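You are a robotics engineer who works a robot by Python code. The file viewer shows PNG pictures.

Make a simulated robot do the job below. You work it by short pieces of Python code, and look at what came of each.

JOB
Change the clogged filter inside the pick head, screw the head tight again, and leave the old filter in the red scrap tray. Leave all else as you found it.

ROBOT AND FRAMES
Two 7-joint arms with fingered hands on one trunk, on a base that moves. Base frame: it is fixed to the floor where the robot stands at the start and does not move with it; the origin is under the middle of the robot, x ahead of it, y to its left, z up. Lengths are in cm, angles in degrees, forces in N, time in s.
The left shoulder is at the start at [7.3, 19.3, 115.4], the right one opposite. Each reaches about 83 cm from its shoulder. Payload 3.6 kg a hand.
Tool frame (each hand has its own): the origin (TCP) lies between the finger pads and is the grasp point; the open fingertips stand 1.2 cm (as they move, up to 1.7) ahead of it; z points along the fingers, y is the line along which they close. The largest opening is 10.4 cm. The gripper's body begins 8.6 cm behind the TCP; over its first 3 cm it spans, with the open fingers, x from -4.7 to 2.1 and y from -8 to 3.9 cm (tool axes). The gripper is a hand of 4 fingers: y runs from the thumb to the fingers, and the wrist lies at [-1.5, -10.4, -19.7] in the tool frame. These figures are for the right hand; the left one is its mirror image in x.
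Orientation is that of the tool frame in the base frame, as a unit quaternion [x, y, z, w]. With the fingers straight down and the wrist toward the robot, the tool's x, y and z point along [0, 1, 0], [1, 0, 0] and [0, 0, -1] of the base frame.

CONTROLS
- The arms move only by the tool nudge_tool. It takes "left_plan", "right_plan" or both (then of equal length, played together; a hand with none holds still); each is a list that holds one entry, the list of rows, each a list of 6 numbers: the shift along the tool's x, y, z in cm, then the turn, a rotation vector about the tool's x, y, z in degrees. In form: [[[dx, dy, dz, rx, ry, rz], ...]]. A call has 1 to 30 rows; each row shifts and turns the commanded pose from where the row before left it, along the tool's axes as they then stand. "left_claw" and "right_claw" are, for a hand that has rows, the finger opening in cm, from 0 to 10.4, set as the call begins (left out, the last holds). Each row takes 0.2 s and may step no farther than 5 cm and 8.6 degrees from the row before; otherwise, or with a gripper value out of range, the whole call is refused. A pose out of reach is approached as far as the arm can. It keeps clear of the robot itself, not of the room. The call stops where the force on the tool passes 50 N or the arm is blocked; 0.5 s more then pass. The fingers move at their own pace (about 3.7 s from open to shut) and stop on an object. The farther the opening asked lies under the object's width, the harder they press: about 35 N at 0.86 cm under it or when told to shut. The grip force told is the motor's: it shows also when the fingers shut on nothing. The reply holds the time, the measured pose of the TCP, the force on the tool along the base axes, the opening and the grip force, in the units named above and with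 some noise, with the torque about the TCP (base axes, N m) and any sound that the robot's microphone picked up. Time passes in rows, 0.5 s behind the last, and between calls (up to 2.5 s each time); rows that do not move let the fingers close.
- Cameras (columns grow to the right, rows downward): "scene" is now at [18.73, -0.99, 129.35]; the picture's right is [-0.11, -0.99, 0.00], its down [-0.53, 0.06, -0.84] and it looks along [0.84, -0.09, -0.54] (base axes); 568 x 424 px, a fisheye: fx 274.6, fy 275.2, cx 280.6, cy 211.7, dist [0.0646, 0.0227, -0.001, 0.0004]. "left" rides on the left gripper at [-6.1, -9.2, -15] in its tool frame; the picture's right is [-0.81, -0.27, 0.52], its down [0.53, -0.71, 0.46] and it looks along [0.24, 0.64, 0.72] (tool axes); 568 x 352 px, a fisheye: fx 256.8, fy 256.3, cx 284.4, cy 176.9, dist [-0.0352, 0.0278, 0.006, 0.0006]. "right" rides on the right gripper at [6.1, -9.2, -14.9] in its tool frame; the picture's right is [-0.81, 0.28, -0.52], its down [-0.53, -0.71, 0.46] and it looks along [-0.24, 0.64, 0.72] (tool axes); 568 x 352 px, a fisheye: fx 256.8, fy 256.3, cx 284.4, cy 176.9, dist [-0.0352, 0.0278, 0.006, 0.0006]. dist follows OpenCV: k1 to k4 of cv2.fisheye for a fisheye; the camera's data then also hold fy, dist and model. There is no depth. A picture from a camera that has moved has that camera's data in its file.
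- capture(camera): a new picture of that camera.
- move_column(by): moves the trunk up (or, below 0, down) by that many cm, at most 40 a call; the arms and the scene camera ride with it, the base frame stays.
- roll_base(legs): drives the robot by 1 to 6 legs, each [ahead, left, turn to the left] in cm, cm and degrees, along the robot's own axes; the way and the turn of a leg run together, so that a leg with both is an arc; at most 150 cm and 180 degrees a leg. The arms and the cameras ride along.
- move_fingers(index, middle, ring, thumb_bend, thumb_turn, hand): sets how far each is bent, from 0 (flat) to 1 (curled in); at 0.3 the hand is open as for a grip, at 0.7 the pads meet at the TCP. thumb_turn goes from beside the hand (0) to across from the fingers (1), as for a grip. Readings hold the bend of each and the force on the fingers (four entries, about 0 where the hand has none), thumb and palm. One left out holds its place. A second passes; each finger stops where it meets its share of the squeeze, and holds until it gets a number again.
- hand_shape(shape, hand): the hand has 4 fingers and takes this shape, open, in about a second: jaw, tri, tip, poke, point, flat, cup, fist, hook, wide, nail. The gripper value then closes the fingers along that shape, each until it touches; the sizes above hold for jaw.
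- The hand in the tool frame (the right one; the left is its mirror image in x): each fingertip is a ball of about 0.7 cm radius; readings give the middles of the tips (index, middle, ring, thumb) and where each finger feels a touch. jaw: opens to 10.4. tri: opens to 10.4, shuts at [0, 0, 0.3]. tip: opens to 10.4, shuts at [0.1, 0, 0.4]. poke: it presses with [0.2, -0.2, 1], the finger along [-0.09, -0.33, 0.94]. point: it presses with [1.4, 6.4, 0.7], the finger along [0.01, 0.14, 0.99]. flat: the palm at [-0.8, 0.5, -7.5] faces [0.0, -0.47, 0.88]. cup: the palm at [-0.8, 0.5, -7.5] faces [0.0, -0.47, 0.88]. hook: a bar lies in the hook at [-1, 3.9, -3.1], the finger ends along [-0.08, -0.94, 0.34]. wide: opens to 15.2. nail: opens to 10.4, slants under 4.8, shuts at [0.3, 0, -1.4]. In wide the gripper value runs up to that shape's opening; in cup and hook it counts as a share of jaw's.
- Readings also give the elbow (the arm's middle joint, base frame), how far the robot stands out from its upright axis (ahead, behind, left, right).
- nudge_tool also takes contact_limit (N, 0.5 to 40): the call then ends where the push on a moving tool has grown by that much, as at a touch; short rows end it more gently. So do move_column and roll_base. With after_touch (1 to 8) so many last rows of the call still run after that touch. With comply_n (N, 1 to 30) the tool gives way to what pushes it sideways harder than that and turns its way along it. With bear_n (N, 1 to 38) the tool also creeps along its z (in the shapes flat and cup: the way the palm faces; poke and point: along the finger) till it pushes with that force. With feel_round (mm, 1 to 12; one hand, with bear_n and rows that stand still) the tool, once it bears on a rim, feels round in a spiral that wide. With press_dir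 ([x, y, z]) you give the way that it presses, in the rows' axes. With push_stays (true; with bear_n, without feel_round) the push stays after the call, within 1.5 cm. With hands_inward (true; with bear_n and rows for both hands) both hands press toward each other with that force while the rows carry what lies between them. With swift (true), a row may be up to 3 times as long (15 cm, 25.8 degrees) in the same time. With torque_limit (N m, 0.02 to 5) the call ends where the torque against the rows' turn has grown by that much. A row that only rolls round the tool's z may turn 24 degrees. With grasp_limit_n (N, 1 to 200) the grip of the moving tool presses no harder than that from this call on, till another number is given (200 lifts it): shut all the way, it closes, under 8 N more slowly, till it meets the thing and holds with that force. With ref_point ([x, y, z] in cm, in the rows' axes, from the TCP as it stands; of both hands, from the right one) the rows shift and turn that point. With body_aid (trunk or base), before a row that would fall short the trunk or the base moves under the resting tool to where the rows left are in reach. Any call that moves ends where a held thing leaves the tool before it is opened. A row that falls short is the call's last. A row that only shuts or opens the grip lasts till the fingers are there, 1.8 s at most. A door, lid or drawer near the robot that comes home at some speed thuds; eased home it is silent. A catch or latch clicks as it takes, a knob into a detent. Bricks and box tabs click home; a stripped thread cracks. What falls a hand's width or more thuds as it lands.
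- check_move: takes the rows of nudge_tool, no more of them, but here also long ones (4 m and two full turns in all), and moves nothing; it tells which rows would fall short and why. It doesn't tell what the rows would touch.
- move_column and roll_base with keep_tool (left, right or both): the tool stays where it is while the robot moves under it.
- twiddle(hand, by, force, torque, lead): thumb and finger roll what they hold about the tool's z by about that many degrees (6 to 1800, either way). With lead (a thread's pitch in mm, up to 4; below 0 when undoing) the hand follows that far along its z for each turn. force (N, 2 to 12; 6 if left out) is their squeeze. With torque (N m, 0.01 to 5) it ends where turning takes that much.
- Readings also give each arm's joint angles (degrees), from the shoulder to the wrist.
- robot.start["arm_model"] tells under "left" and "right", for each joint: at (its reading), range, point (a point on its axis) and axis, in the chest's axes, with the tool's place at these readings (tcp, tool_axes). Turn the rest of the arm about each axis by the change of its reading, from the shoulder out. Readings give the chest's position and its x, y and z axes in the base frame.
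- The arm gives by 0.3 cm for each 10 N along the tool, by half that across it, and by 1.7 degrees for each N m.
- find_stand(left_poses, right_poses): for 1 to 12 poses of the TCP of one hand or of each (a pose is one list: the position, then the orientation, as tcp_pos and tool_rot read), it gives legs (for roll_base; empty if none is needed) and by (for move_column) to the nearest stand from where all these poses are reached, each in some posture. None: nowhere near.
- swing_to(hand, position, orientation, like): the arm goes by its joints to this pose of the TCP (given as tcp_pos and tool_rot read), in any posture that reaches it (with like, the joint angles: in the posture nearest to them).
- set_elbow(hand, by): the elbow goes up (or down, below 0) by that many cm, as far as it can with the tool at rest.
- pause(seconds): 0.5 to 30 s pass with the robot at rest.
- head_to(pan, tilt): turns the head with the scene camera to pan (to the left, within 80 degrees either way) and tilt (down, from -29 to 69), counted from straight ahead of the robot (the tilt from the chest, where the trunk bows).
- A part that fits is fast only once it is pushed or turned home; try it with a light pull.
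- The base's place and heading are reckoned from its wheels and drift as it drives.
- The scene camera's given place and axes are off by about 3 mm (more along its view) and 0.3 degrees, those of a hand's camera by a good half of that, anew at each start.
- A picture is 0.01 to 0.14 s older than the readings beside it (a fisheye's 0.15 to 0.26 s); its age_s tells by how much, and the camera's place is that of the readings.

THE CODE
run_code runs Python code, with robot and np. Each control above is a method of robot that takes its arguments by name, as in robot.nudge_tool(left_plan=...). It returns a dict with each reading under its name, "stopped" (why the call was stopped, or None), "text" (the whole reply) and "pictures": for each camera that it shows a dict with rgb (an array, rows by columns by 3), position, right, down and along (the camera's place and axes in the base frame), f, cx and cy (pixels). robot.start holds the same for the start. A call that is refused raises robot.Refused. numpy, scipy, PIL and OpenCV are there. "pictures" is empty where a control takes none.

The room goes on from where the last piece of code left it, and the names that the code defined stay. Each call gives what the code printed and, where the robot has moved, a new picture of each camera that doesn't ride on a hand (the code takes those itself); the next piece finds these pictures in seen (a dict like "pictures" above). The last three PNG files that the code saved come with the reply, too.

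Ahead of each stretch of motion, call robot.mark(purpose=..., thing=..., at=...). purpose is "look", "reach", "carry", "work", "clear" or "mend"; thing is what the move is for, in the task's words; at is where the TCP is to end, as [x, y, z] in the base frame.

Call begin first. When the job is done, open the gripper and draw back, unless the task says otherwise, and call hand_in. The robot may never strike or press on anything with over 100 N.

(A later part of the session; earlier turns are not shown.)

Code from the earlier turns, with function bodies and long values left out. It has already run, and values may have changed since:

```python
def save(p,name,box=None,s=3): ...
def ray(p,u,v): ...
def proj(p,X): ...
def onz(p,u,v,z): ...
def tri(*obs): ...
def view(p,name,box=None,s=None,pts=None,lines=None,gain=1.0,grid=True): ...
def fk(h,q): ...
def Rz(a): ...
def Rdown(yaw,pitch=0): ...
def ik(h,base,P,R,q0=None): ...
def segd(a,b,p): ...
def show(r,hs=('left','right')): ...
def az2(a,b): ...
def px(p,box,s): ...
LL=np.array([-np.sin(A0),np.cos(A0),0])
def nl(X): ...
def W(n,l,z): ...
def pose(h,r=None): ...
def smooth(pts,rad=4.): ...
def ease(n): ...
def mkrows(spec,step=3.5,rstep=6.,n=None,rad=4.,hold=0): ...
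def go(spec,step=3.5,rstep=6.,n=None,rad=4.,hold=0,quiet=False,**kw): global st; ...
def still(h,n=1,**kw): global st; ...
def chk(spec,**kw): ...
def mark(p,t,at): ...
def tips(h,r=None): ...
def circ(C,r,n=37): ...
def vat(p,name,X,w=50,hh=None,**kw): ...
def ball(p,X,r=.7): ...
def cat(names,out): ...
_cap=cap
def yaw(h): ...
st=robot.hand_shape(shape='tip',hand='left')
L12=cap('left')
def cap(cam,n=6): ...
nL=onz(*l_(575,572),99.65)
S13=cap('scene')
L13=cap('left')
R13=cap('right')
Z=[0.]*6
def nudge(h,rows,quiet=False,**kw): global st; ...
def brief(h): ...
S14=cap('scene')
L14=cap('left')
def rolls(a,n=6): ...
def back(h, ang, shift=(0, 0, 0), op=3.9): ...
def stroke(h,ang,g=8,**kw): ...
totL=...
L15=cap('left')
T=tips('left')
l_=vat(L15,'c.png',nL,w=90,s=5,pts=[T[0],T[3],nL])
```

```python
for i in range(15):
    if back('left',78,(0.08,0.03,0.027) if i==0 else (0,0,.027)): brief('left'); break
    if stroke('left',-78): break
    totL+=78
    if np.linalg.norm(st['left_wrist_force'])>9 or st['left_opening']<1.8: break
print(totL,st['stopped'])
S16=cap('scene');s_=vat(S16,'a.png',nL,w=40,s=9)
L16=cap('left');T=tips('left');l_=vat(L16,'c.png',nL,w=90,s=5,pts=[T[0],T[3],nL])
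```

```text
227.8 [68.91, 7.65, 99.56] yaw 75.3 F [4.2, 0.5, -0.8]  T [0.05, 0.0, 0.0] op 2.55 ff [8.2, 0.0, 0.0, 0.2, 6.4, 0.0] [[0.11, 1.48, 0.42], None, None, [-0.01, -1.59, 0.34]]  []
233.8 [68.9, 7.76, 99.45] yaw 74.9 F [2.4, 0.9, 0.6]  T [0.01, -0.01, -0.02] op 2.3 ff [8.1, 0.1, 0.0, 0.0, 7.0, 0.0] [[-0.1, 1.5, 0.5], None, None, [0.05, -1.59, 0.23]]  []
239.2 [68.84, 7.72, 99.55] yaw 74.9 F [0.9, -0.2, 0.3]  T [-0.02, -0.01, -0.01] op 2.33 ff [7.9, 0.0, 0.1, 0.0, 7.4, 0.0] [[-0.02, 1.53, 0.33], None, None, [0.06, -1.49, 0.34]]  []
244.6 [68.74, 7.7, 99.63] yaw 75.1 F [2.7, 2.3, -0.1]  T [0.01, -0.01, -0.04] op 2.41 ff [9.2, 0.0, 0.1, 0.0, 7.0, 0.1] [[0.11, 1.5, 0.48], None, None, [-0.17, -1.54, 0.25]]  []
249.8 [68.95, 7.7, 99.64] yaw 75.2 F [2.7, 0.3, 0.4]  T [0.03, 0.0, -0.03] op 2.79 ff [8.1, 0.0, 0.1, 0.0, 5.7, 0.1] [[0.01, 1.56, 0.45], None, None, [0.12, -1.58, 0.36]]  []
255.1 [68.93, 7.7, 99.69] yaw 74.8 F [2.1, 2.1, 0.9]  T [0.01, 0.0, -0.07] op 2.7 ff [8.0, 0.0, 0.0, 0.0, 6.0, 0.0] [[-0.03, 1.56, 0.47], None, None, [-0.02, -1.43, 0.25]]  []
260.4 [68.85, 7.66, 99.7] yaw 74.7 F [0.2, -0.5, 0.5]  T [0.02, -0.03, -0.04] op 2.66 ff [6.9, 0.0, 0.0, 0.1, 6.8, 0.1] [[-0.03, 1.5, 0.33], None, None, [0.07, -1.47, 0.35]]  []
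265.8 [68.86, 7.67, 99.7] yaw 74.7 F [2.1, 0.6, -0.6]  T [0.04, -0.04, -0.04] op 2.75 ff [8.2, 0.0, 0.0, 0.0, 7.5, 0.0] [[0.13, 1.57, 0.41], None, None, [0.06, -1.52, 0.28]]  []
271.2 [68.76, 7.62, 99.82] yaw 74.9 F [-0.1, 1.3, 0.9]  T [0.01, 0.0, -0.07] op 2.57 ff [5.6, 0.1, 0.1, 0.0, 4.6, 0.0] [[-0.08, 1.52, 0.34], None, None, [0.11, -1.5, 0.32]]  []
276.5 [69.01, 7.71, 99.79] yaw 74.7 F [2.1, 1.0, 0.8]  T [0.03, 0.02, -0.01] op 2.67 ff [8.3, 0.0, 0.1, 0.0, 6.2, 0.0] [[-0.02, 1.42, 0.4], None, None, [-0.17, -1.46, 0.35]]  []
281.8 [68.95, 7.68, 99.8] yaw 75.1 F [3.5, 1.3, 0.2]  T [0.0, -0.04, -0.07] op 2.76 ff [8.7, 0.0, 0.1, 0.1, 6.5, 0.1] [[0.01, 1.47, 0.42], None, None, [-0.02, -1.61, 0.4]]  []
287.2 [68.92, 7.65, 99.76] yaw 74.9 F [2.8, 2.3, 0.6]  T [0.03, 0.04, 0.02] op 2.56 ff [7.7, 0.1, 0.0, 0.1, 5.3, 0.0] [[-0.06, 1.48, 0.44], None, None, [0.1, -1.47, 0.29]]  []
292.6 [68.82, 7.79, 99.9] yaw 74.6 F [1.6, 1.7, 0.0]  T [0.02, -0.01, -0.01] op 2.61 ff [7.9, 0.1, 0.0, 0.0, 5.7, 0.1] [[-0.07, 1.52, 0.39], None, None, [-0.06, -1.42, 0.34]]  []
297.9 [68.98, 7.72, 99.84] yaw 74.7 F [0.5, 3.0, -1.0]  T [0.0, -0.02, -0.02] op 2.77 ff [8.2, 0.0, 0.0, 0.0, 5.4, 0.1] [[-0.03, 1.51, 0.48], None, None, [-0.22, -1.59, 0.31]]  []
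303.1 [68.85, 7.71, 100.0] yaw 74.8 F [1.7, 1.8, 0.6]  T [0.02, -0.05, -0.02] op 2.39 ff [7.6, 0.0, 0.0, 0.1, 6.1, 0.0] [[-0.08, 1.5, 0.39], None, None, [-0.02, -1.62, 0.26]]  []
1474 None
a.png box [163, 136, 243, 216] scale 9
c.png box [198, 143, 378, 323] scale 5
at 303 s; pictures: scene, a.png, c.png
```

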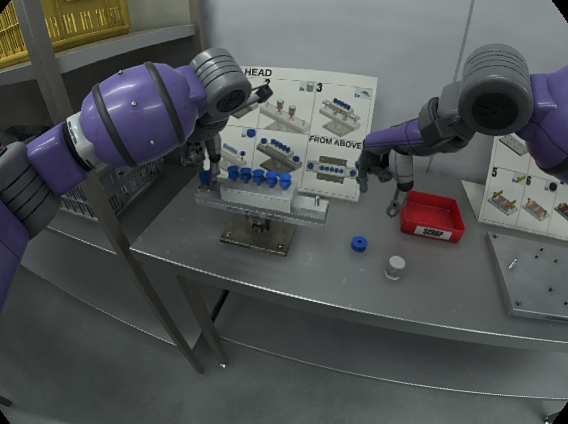

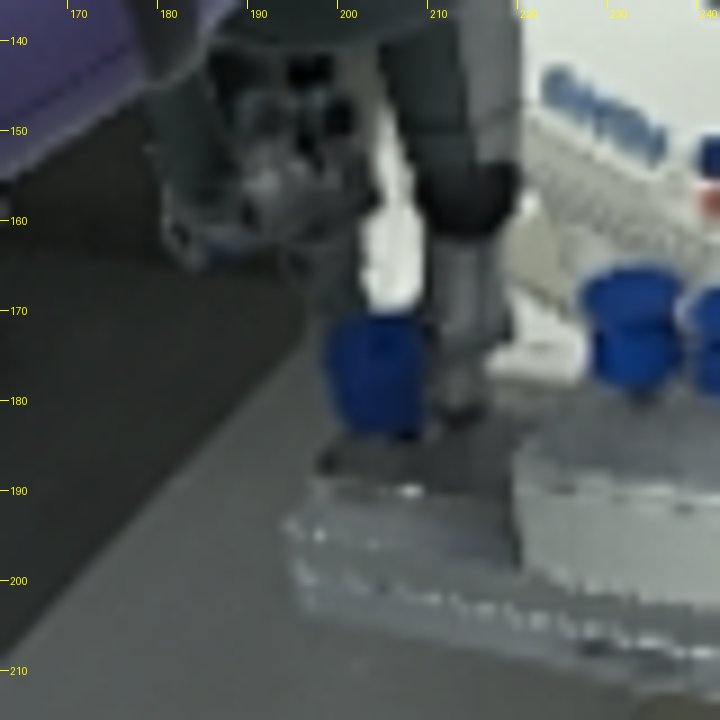

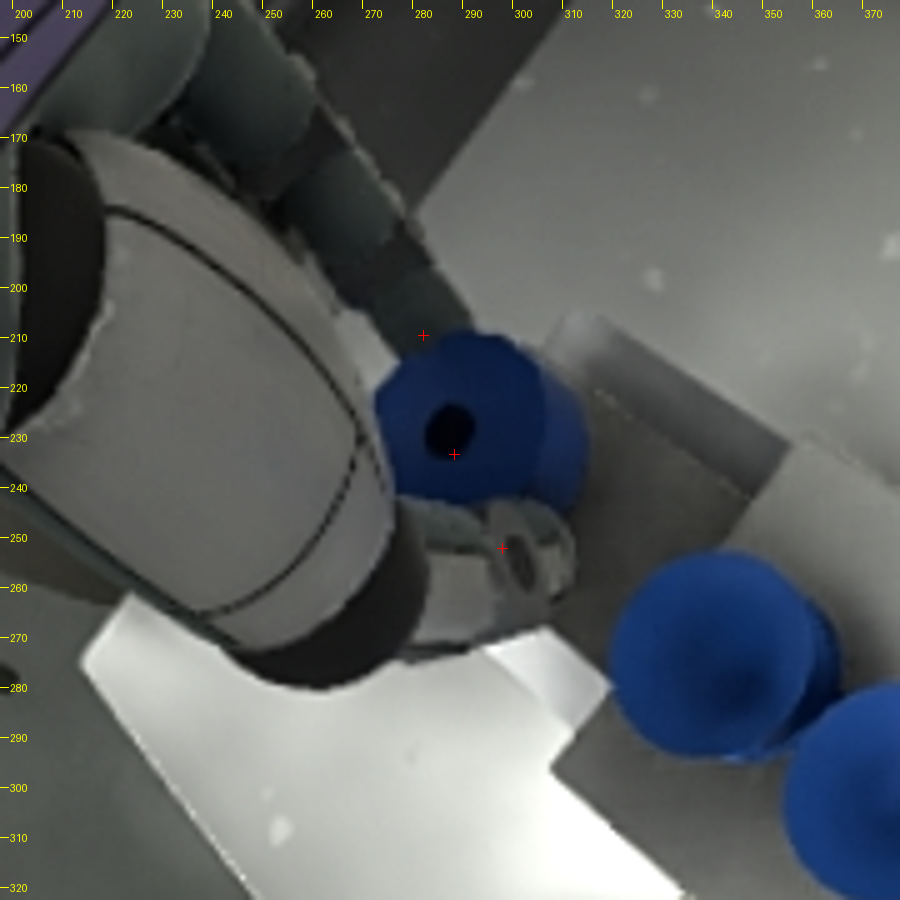

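```python
offL=pose('left'); st16=st
spotL=W(60.5,-4,90)
mark('carry','left thumb nut, to the table',spotL)
nudge('left',[[0,0,-d,0,0,0] for d in (.08,.1,.1,.12,.15,.2,.3,.4,.5,.5,.4,.2)],contact_limit=3.5,grasp_limit_n=10)
S17=cap('scene');s_=vat(S17,'a.png',nL,w=40,s=9); st17=st
L17=cap('left');T=tips('left');l_=vat(L17,'c.png',nL,w=60,s=8,pts=[T[0],T[3],nL])
```

```text
305.9 [68.84, 7.6, 103.07] yaw 74.6 F [-0.1, 0.0, -0.5]  T [0.01, -0.01, 0.04] op 2.38 ff [8.5, 0.0, 0.0, 0.0, 8.5, 0.0] [[-0.08, 1.44, 0.37], None, None, [0.09, -1.66, 0.35]]  []
a.png box [163, 136, 243, 216] scale 9
c.png box [246, 184, 366, 304] scale 8
at 306 s; pictures: scene, a.png, c.png
```

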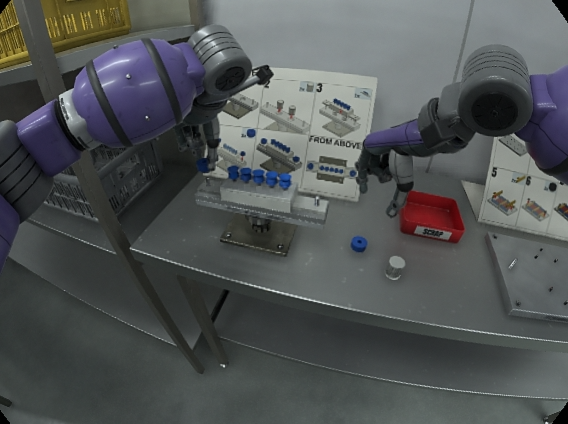

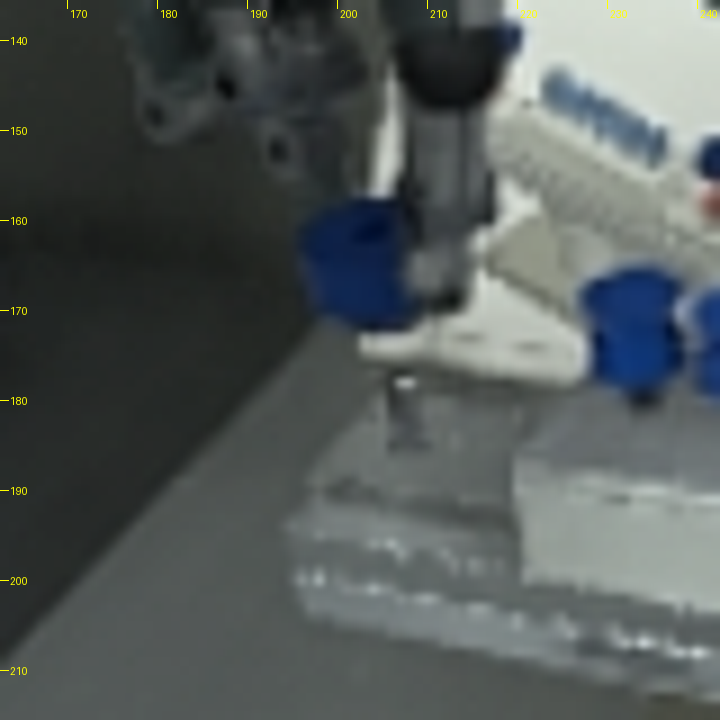

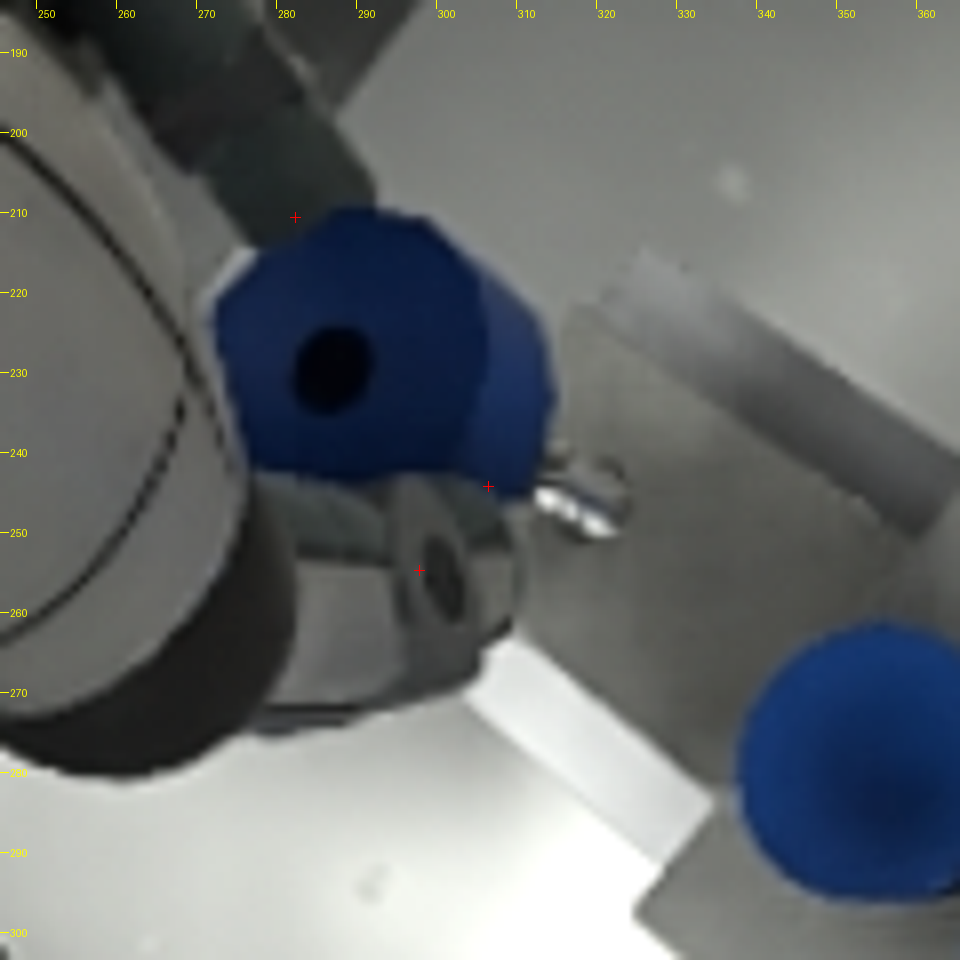

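```python
mark('carry','left thumb nut, to the table',W(60.5,-1,90))
go({'left':([W(60.5,-1,103.5),W(60.5,-1,91.6)],Rdown(55))},step=2.5,rad=4)
if not st['stopped']:
    go({'left':([W(60.5,-1,89.0)],None)},n=14,contact_limit=2.5)
L18=cap('left'); S18=cap('scene'); P=pose('left')[0]
s_=vat(S18,'a.png',P,w=30,s=12);r_=vat(L18,'c.png',P,w=60,s=6)
```

```text
t 308.6 stopped None base [20.0, -34.85, 25.4] chest [25.0, -32.64, 116.43]
left [59.83, 9.52, 91.44] [0.3, 0.954, -0.004, -0.003] F [-1.1, -0.2, 0.1] T [0.0, -0.03, 0.0] open 2.37 grip 10.1 tip
    ff [8.5, 0.0, 0.0, 0.0, 8.2, 0.0] tips [[0.0, 1.9, 0.44], [0.91, -0.32, -5.72], [2.46, -0.32, -6.6], [-0.06, -2.09, 0.3]] bend [0.6, 1.0, 1.0, 0.59, 1.0]
    q [111.1, 53.6, -87.6, 112.4, 47.4, -87.7, 89.9] elb [27.18, 15.52, 112.47]
  >> left_touch: [[-0.1, 1.38, 0.37], -, -, [0.0, -1.66, 0.32]]
  >> left joints allow a turn about the tool's z of: [220.0, -110.0]
t 311.1 stopped stopped in row 10 (left hand): the force on the tool changed by as much as was asked; the commanded pose now lies on the row's line, as far along as the tool got base [20.0, -34.85, 25.4] chest [24.99, -32.65, 116.43]
left [59.67, 9.41, 90.08] [0.3, 0.954, -0.004, -0.002] F [0.5, 0.1, 1.2] T [0.01, -0.02, 0.0] open 2.41 grip 10.3 tip
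    ff [8.6, 0.0, 0.1, 0.0, 8.7, 0.1] tips [[-0.02, 1.8, 0.39], [0.91, -0.32, -5.72], [2.46, -0.32, -6.6], [0.06, -2.2, 0.28]] bend [0.6, 1.0, 1.0, 0.59, 1.0]
    q [109.5, 53.5, -87.9, 112.3, 45.8, -86.8, 90.7] elb [27.04, 15.53, 112.08]
  >> left_touch: [[-0.07, 1.41, 0.37], -, -, [0.05, -1.52, 0.27]]
  >> left joints allow a turn about the tool's z of: [220.0, -120.0]
  >> stopped in row 10 (left hand): the force on the tool changed by as much as was asked; the commanded pose now lies on the row's line, as far along as the tool got
a.png box [146, 206, 206, 266] scale 12
c.png box [226, 167, 346, 287] scale 6
at 311 s; pictures: scene, a.png, c.png
```

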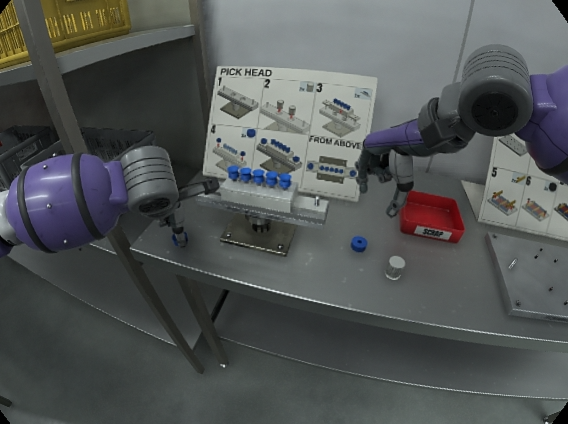

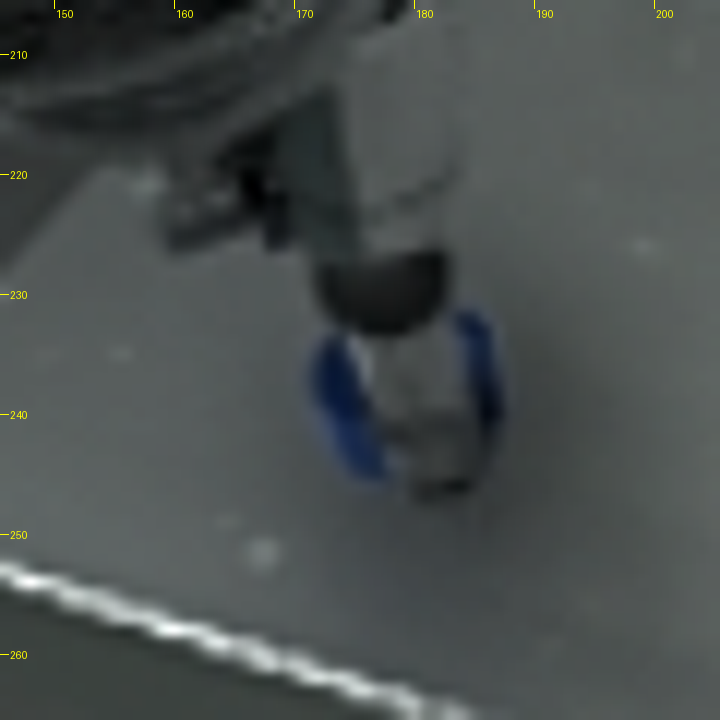

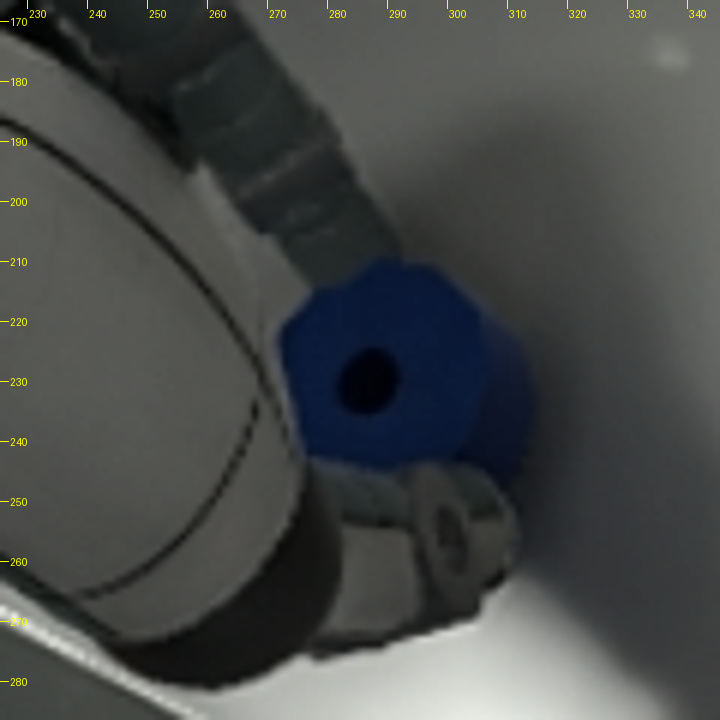

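```python
putL=pose('left')
mark('clear','left thumb nut',putL[0]+[0,0,8])
nudge('left',[Z],left_claw=4.8)
L19=cap('left'); st19=st
cov=np.array([70.92,-3.55,98.75])
mark('reach','cup block (cover of the pick head)',cov)
go({'left':([W(60.5,-1,106),cov+[0,0,6.5]],Rdown(11))},step=2.8,rad=6)
st=robot.hand_shape(shape='jaw',hand='left'); show(st,('left',))
L20=cap('left');R20=cap('right');S20=cap('scene'); st20=st; T=tips('left')
def box(C,yw,a,b,z):
    R=Rz(yw); c=[(a,b),(a,-b),(-a,-b),(-a,b),(a,b)]; out=[]
    for p,q in zip(c[:-1],c[1:]):
        for t in np.linspace(0,1,8): out.append(np.array([C[0],C[1],z])+R@np.array([p[0]*(1-t)+q[0]*t,p[1]*(1-t)+q[1]*t,0]))
    return out
C=np.array([70.85,-3.15,0])
l_=vat(L20,'a.png',cov,w=130,hh=100,s=5,pts=T,lines=[box(C,11,2.7,6.7,99.65)])
r_=vat(R20,'b.png',cov,w=90,hh=70,s=6,pts=T,lines=[box(C,11,2.7,6.7,99.65)])
```

```text
312.7 [59.68, 9.41, 90.05] yaw 55.1 F [0.0, -0.4, 0.3] [0.17, 0.03, 0.16] T [-0.04, 0.03, 0.02] op 4.72 ff [0.1, 0.1, 0.1, 0.1, 0.0, 0.0]   []
t 316.2 stopped None base [20.0, -34.85, 25.4] chest [25.03, -32.65, 116.34]
left [70.87, -3.45, 105.24] [0.637, 0.77, 0.001, -0.001] F [0.1, -0.2, -0.3] T [-0.02, 0.01, 0.01] open 4.71 grip 0.1 tip
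    ff [0.0, 0.1, 0.0, 0.0, 0.1, 0.0] tips [[0.07, 3.04, 0.4], [0.89, -0.43, -4.71], [2.48, -0.64, -5.47], [0.01, -3.27, 0.27]] bend [0.51, 0.93, 0.95, 0.51, 1.0]
    q [123.9, 34.4, -79.0, 96.6, 67.9, -78.3, 48.3] elb [36.67, 11.01, 117.97]
  >> left joints allow a turn about the tool's z of: [110.0, -120.0]
t 317.1 stopped None base [20.0, -34.85, 25.4] chest [25.02, -32.65, 116.34]
left [70.83, -3.43, 105.29] [0.637, 0.77, 0.001, -0.001] F [0.1, 0.5, 0.1] T [0.01, -0.01, -0.01] open 9.48 grip 0.0 jaw
    ff [0.1, 0.0, 0.0, 0.0, 0.1, 0.1] tips [[-0.49, 5.44, 0.43], [1.09, 5.46, 0.45], [2.72, 4.99, 0.27], [-0.02, -5.92, 0.25]] bend [0.32, 0.34, 0.37, 0.34, 0.98]
    q [124.0, 34.5, -78.9, 96.7, 67.9, -78.4, 48.4] elb [36.67, 11.01, 117.97]
a.png box [193, 148, 453, 348] scale 5
b.png box [128, 7, 308, 147] scale 6
at 318 s; pictures: scene, a.png, b.png
```

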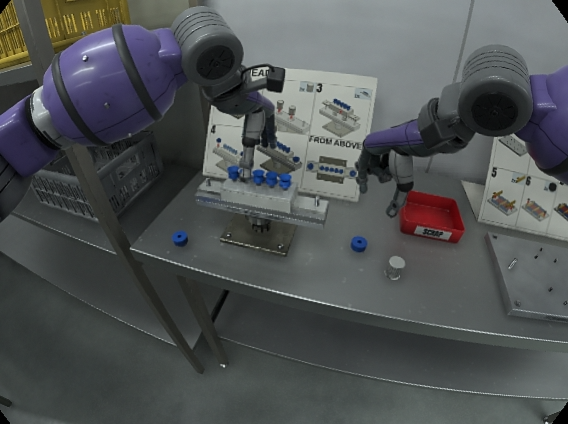

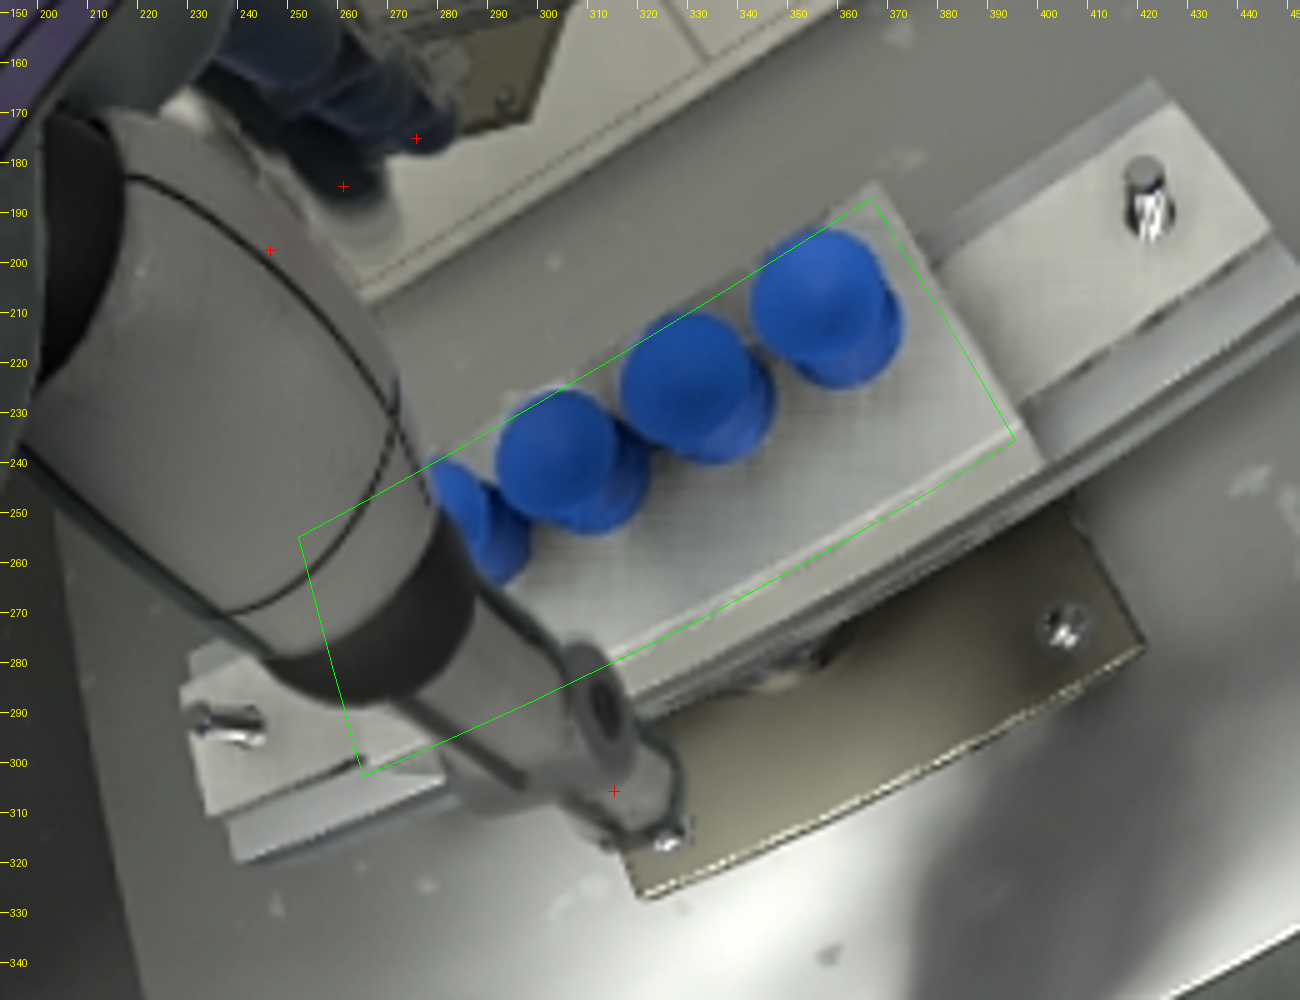

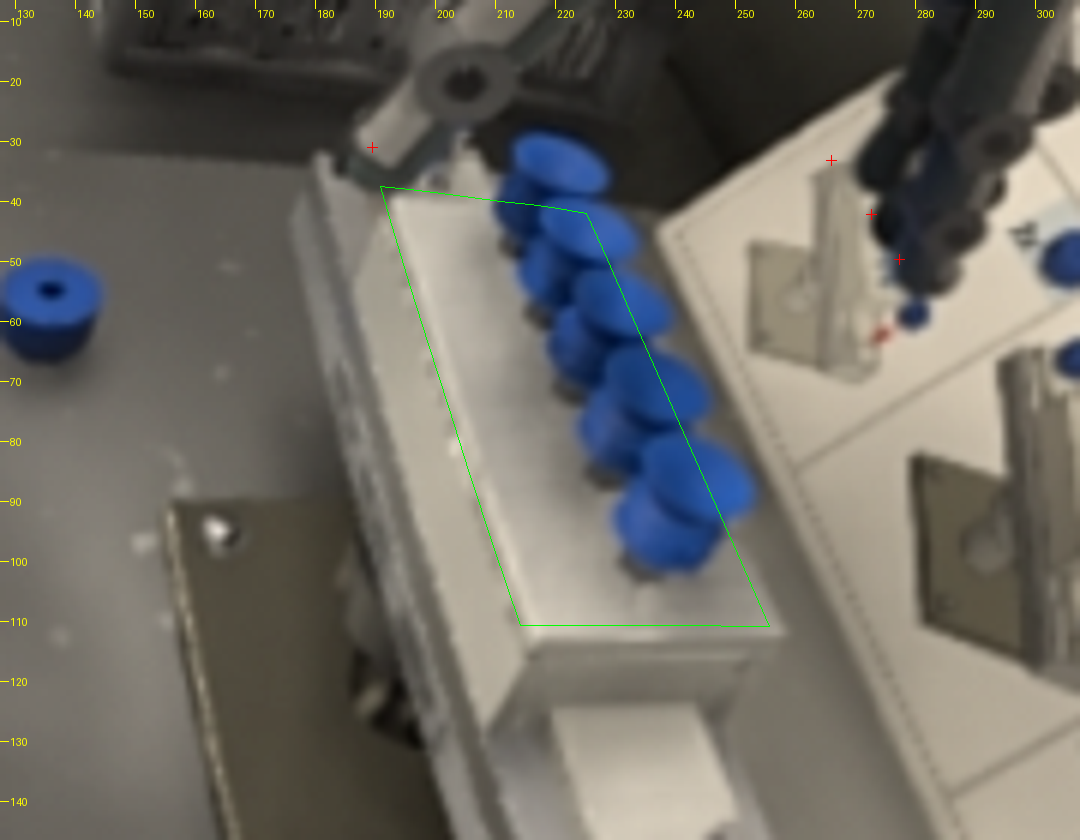

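```python
a=onz(*l_(1150,213),97.8); b=onz(*l_(245,728),97.8); print(a,b,(a+b)/2,np.linalg.norm(a-b),np.degrees(np.arctan2(a[0]-b[0],b[1]-a[1])))
a2=onz(*l_(1143,174),99.45); b2=onz(*l_(200,720),99.45); print(a2,b2,(a2+b2)/2,np.linalg.norm(a2-b2),np.degrees(np.arctan2(a2[0]-b2[0],b2[1]-a2[1])))
Cc=(a+b)/2; cov=Cc-0.3*LL; cov[2]=98.8
assert np.linalg.norm(cov[:2]-[70.92,-3.55])<.7
mark('reach','cup block (cover of the pick head)',cov)
go({'left':([cov+[0,0,3],cov],Rdown(11))},step=1.4,left_claw=7.2,contact_limit=6)
L21=cap('left');R21=cap('right');T=tips('left')
l_=vat(L21,'a.png',cov,w=150,hh=110,s=4,pts=T,lines=[box(Cc,11,2.7,6.7,99.65)])
r_=vat(R21,'b.png',cov,w=90,hh=70,s=6,pts=T)
```

```text
[ 73.12365507 -14.02166004  97.8       ] [68.8573753   7.25960701 97.8       ] [70.99051518 -3.38102651 97.8       ] 21.70468775476623 11.335885966382195
[ 73.12433904 -13.99756555  99.45      ] [68.80326627  7.13291211 99.45      ] [70.96380266 -3.43232672 99.45      ] 21.567771230283146 11.557344956918037
t 321.1 stopped None base [20.0, -34.85, 25.4] chest [25.03, -32.65, 116.34]
left [70.98, -3.74, 98.73] [0.633, 0.774, -0.001, 0.004] F [0.0, 0.2, 0.3] T [0.01, 0.0, -0.04] open 7.2 grip 0.1 jaw
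    ff [0.0, 0.0, 0.0, 0.1, 0.0, 0.0] tips [[-0.65, 4.31, 0.4], [1.15, 4.29, 0.35], [2.59, 4.22, 0.01], [0.03, -4.33, 0.28]] bend [0.42, 0.42, 0.42, 0.43, 0.99]
    q [116.7, 35.3, -81.2, 99.3, 60.6, -73.6, 52.3] elb [36.51, 10.97, 114.63]
  >> left joints allow a turn about the tool's z of: [110.0, -130.0]
a.png box [134, 116, 434, 336] scale 4
b.png box [129, 8, 309, 148] scale 6
at 321 s; pictures: scene, a.png, b.png
```

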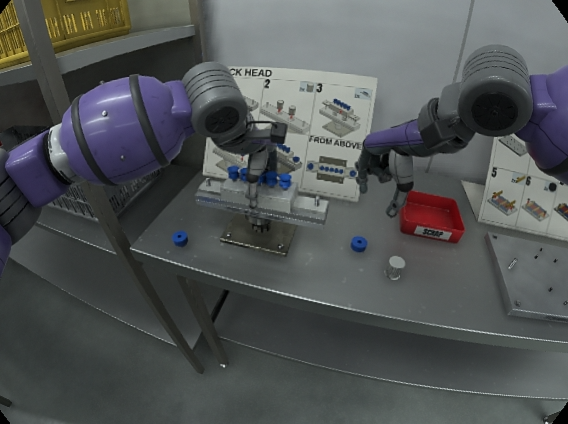

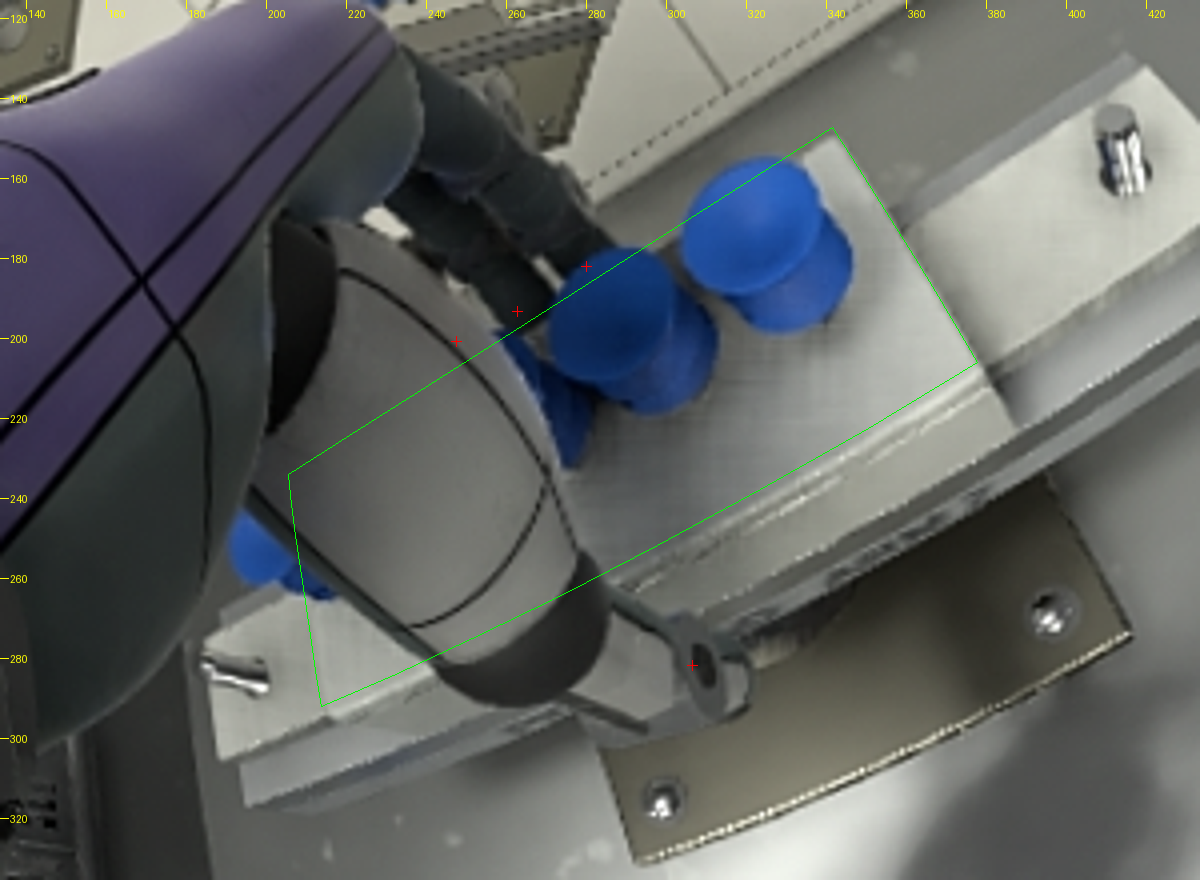

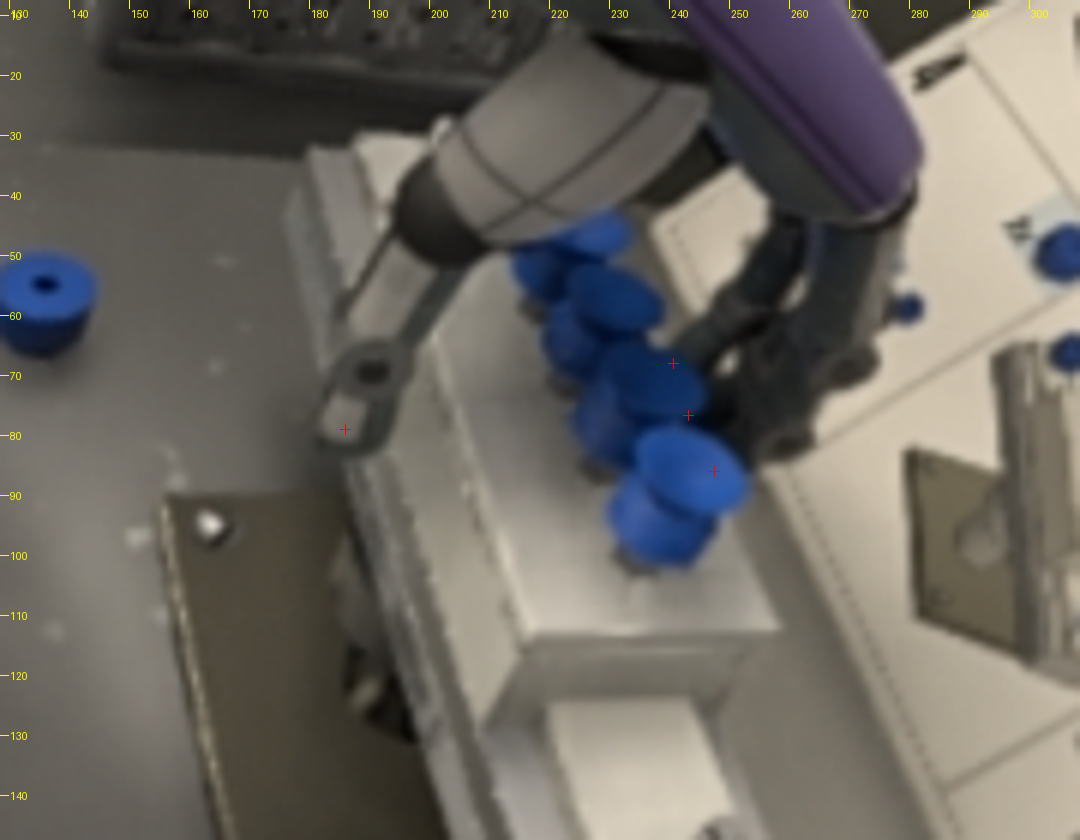

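```python
nudge('left',[[0,-.1,0,0,0,0]]+[Z]*6,left_claw=0,grasp_limit_n=25); show(st,('left',))
L22=cap('left');R22=cap('right');S22=cap('scene');T=tips('left'); st22=st
l_=vat(L22,'a.png',cov,w=150,hh=110,s=4,pts=T,lines=[box(Cc,11,2.7,6.7,99.65)])
r_=vat(R22,'b.png',cov,w=90,hh=70,s=6,pts=T)
```

```text
322.9 [70.93, -3.72, 98.75] yaw 11.1 F [1.7, 0.4, 0.1] [0.91, 0.09, -0.16] T [0.0, 0.02, -0.13] op 4.67 ff [13.5, 7.9, 3.6, 0.0, 24.0, 0.1] [[-0.6, 2.91, 0.39], [1.1, 2.88, 0.38], [2.67, 2.89, 0.02], [0.02, -2.69, 0.33]]  []
t 322.9 stopped None base [20.0, -34.85, 25.4] chest [25.03, -32.65, 116.34]
left [70.93, -3.72, 98.75] [0.635, 0.772, 0.0, 0.003] F [1.7, 0.4, 0.1] T [0.0, 0.02, -0.13] open 4.67 grip 25.6 jaw
    ff [13.5, 7.9, 3.6, 0.0, 24.0, 0.1] tips [[-0.61, 3.31, 0.4], [1.14, 3.39, 0.47], [2.75, 3.33, -0.06], [0.04, -3.08, 0.29]] bend [0.5, 0.5, 0.5, 0.55, 1.0]
    q [116.7, 35.5, -81.1, 99.4, 60.6, -73.5, 52.0] elb [35.97, 11.41, 114.82]
  >> left_mean force: [0.91, 0.09, -0.16]
  >> left_touch: [[-0.6, 2.91, 0.39], [1.1, 2.88, 0.38], [2.67, 2.89, 0.02], [0.02, -2.69, 0.33]]
  >> right_mean force: [-0.2, -0.11, -0.11]
  >> left joints allow a turn about the tool's z of: [110.0, -130.0]
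a.png box [135, 116, 435, 336] scale 4
b.png box [129, 8, 309, 148] scale 6
at 323 s; pictures: scene, a.png, b.png
```

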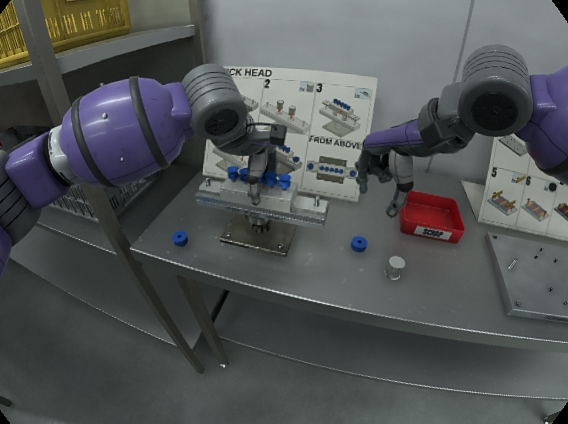

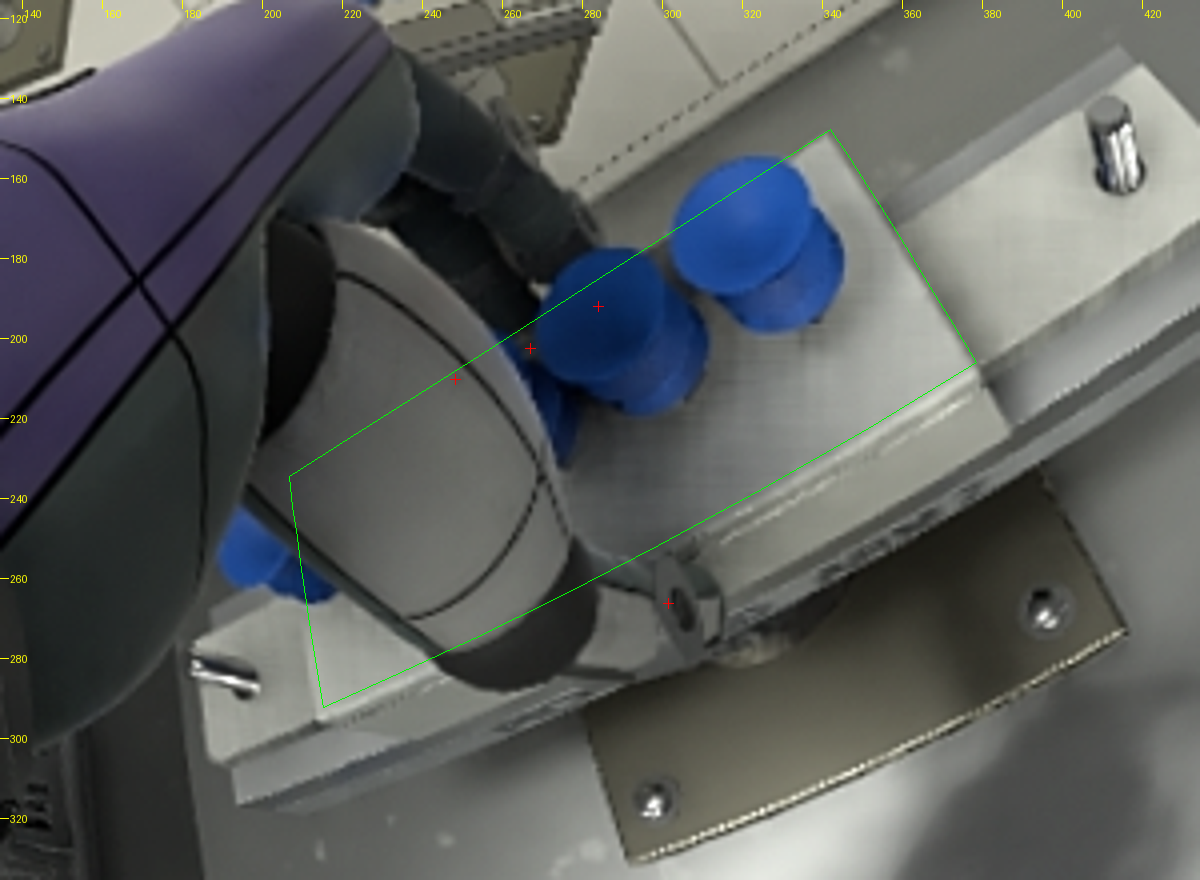

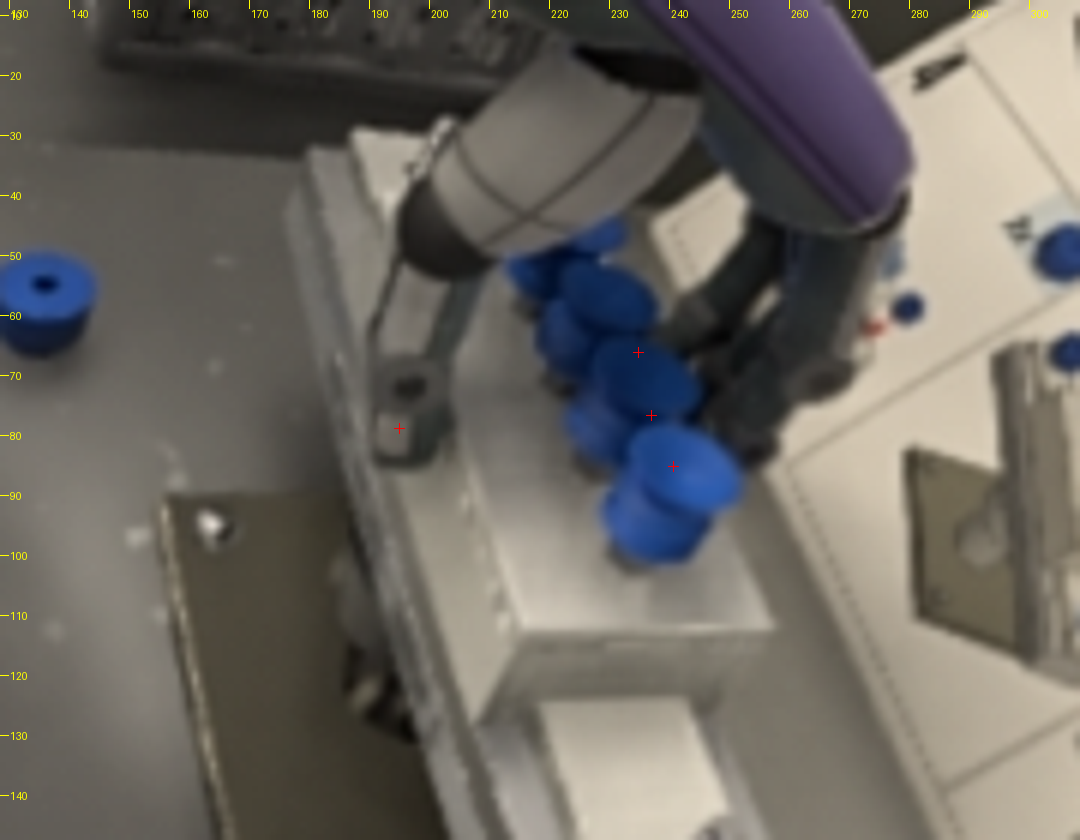

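```python
covP=pose('left')
mark('carry','cup block (cover of the pick head), off and aside',covP[0]+[0,0,5])
go({'left':([covP[0]+[0,0,4.5]],None)},n=14,hold=3,contact_limit=14)
L23=cap('left');R23=cap('right');S23=cap('scene');T=tips('left'); st23=st
l_=vat(L23,'a.png',pose('left')[0],w=150,hh=110,s=4,pts=T,lines=[box(Cc,11,2.7,6.7,99.65+4.5)])
r_=vat(R23,'b.png',cov,w=110,hh=90,s=5,pts=T)
s_=vat(S23,'c.png',cov,w=80,hh=60,s=7)
```

```text
t 326.5 stopped None base [20.0, -34.85, 25.4] chest [25.03, -32.65, 116.38]
left [70.91, -3.76, 103.29] [0.634, 0.773, -0.001, 0.003] F [0.4, 0.2, -2.0] T [-0.04, 0.01, -0.03] open 4.56 grip 24.7 jaw
    ff [13.2, 7.9, 3.9, 0.0, 24.7, 0.1] tips [[-0.61, 3.31, 0.4], [1.11, 3.33, 0.47], [2.71, 3.32, 0.0], [0.04, -3.18, 0.26]] bend [0.5, 0.5, 0.5, 0.55, 1.0]
    q [121.5, 34.7, -79.4, 97.8, 65.4, -77.0, 50.3] elb [36.6, 10.87, 117.04]
  >> left_mean force: [-0.28, 0.15, -1.79]
  >> left_touch: [[-0.58, 2.91, 0.37], [1.17, 2.85, 0.37], [2.71, 2.86, -0.01], [-0.03, -2.75, 0.29]]
  >> right_mean force: [0.3, 0.02, -0.29]
  >> left joints allow a turn about the tool's z of: [110.0, -120.0]
a.png box [137, 118, 437, 338] scale 4
b.png box [109, -11, 329, 169] scale 5
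c.png box [178, 129, 338, 249] scale 7
at 327 s; pictures: scene, a.png, b.png, c.png
```

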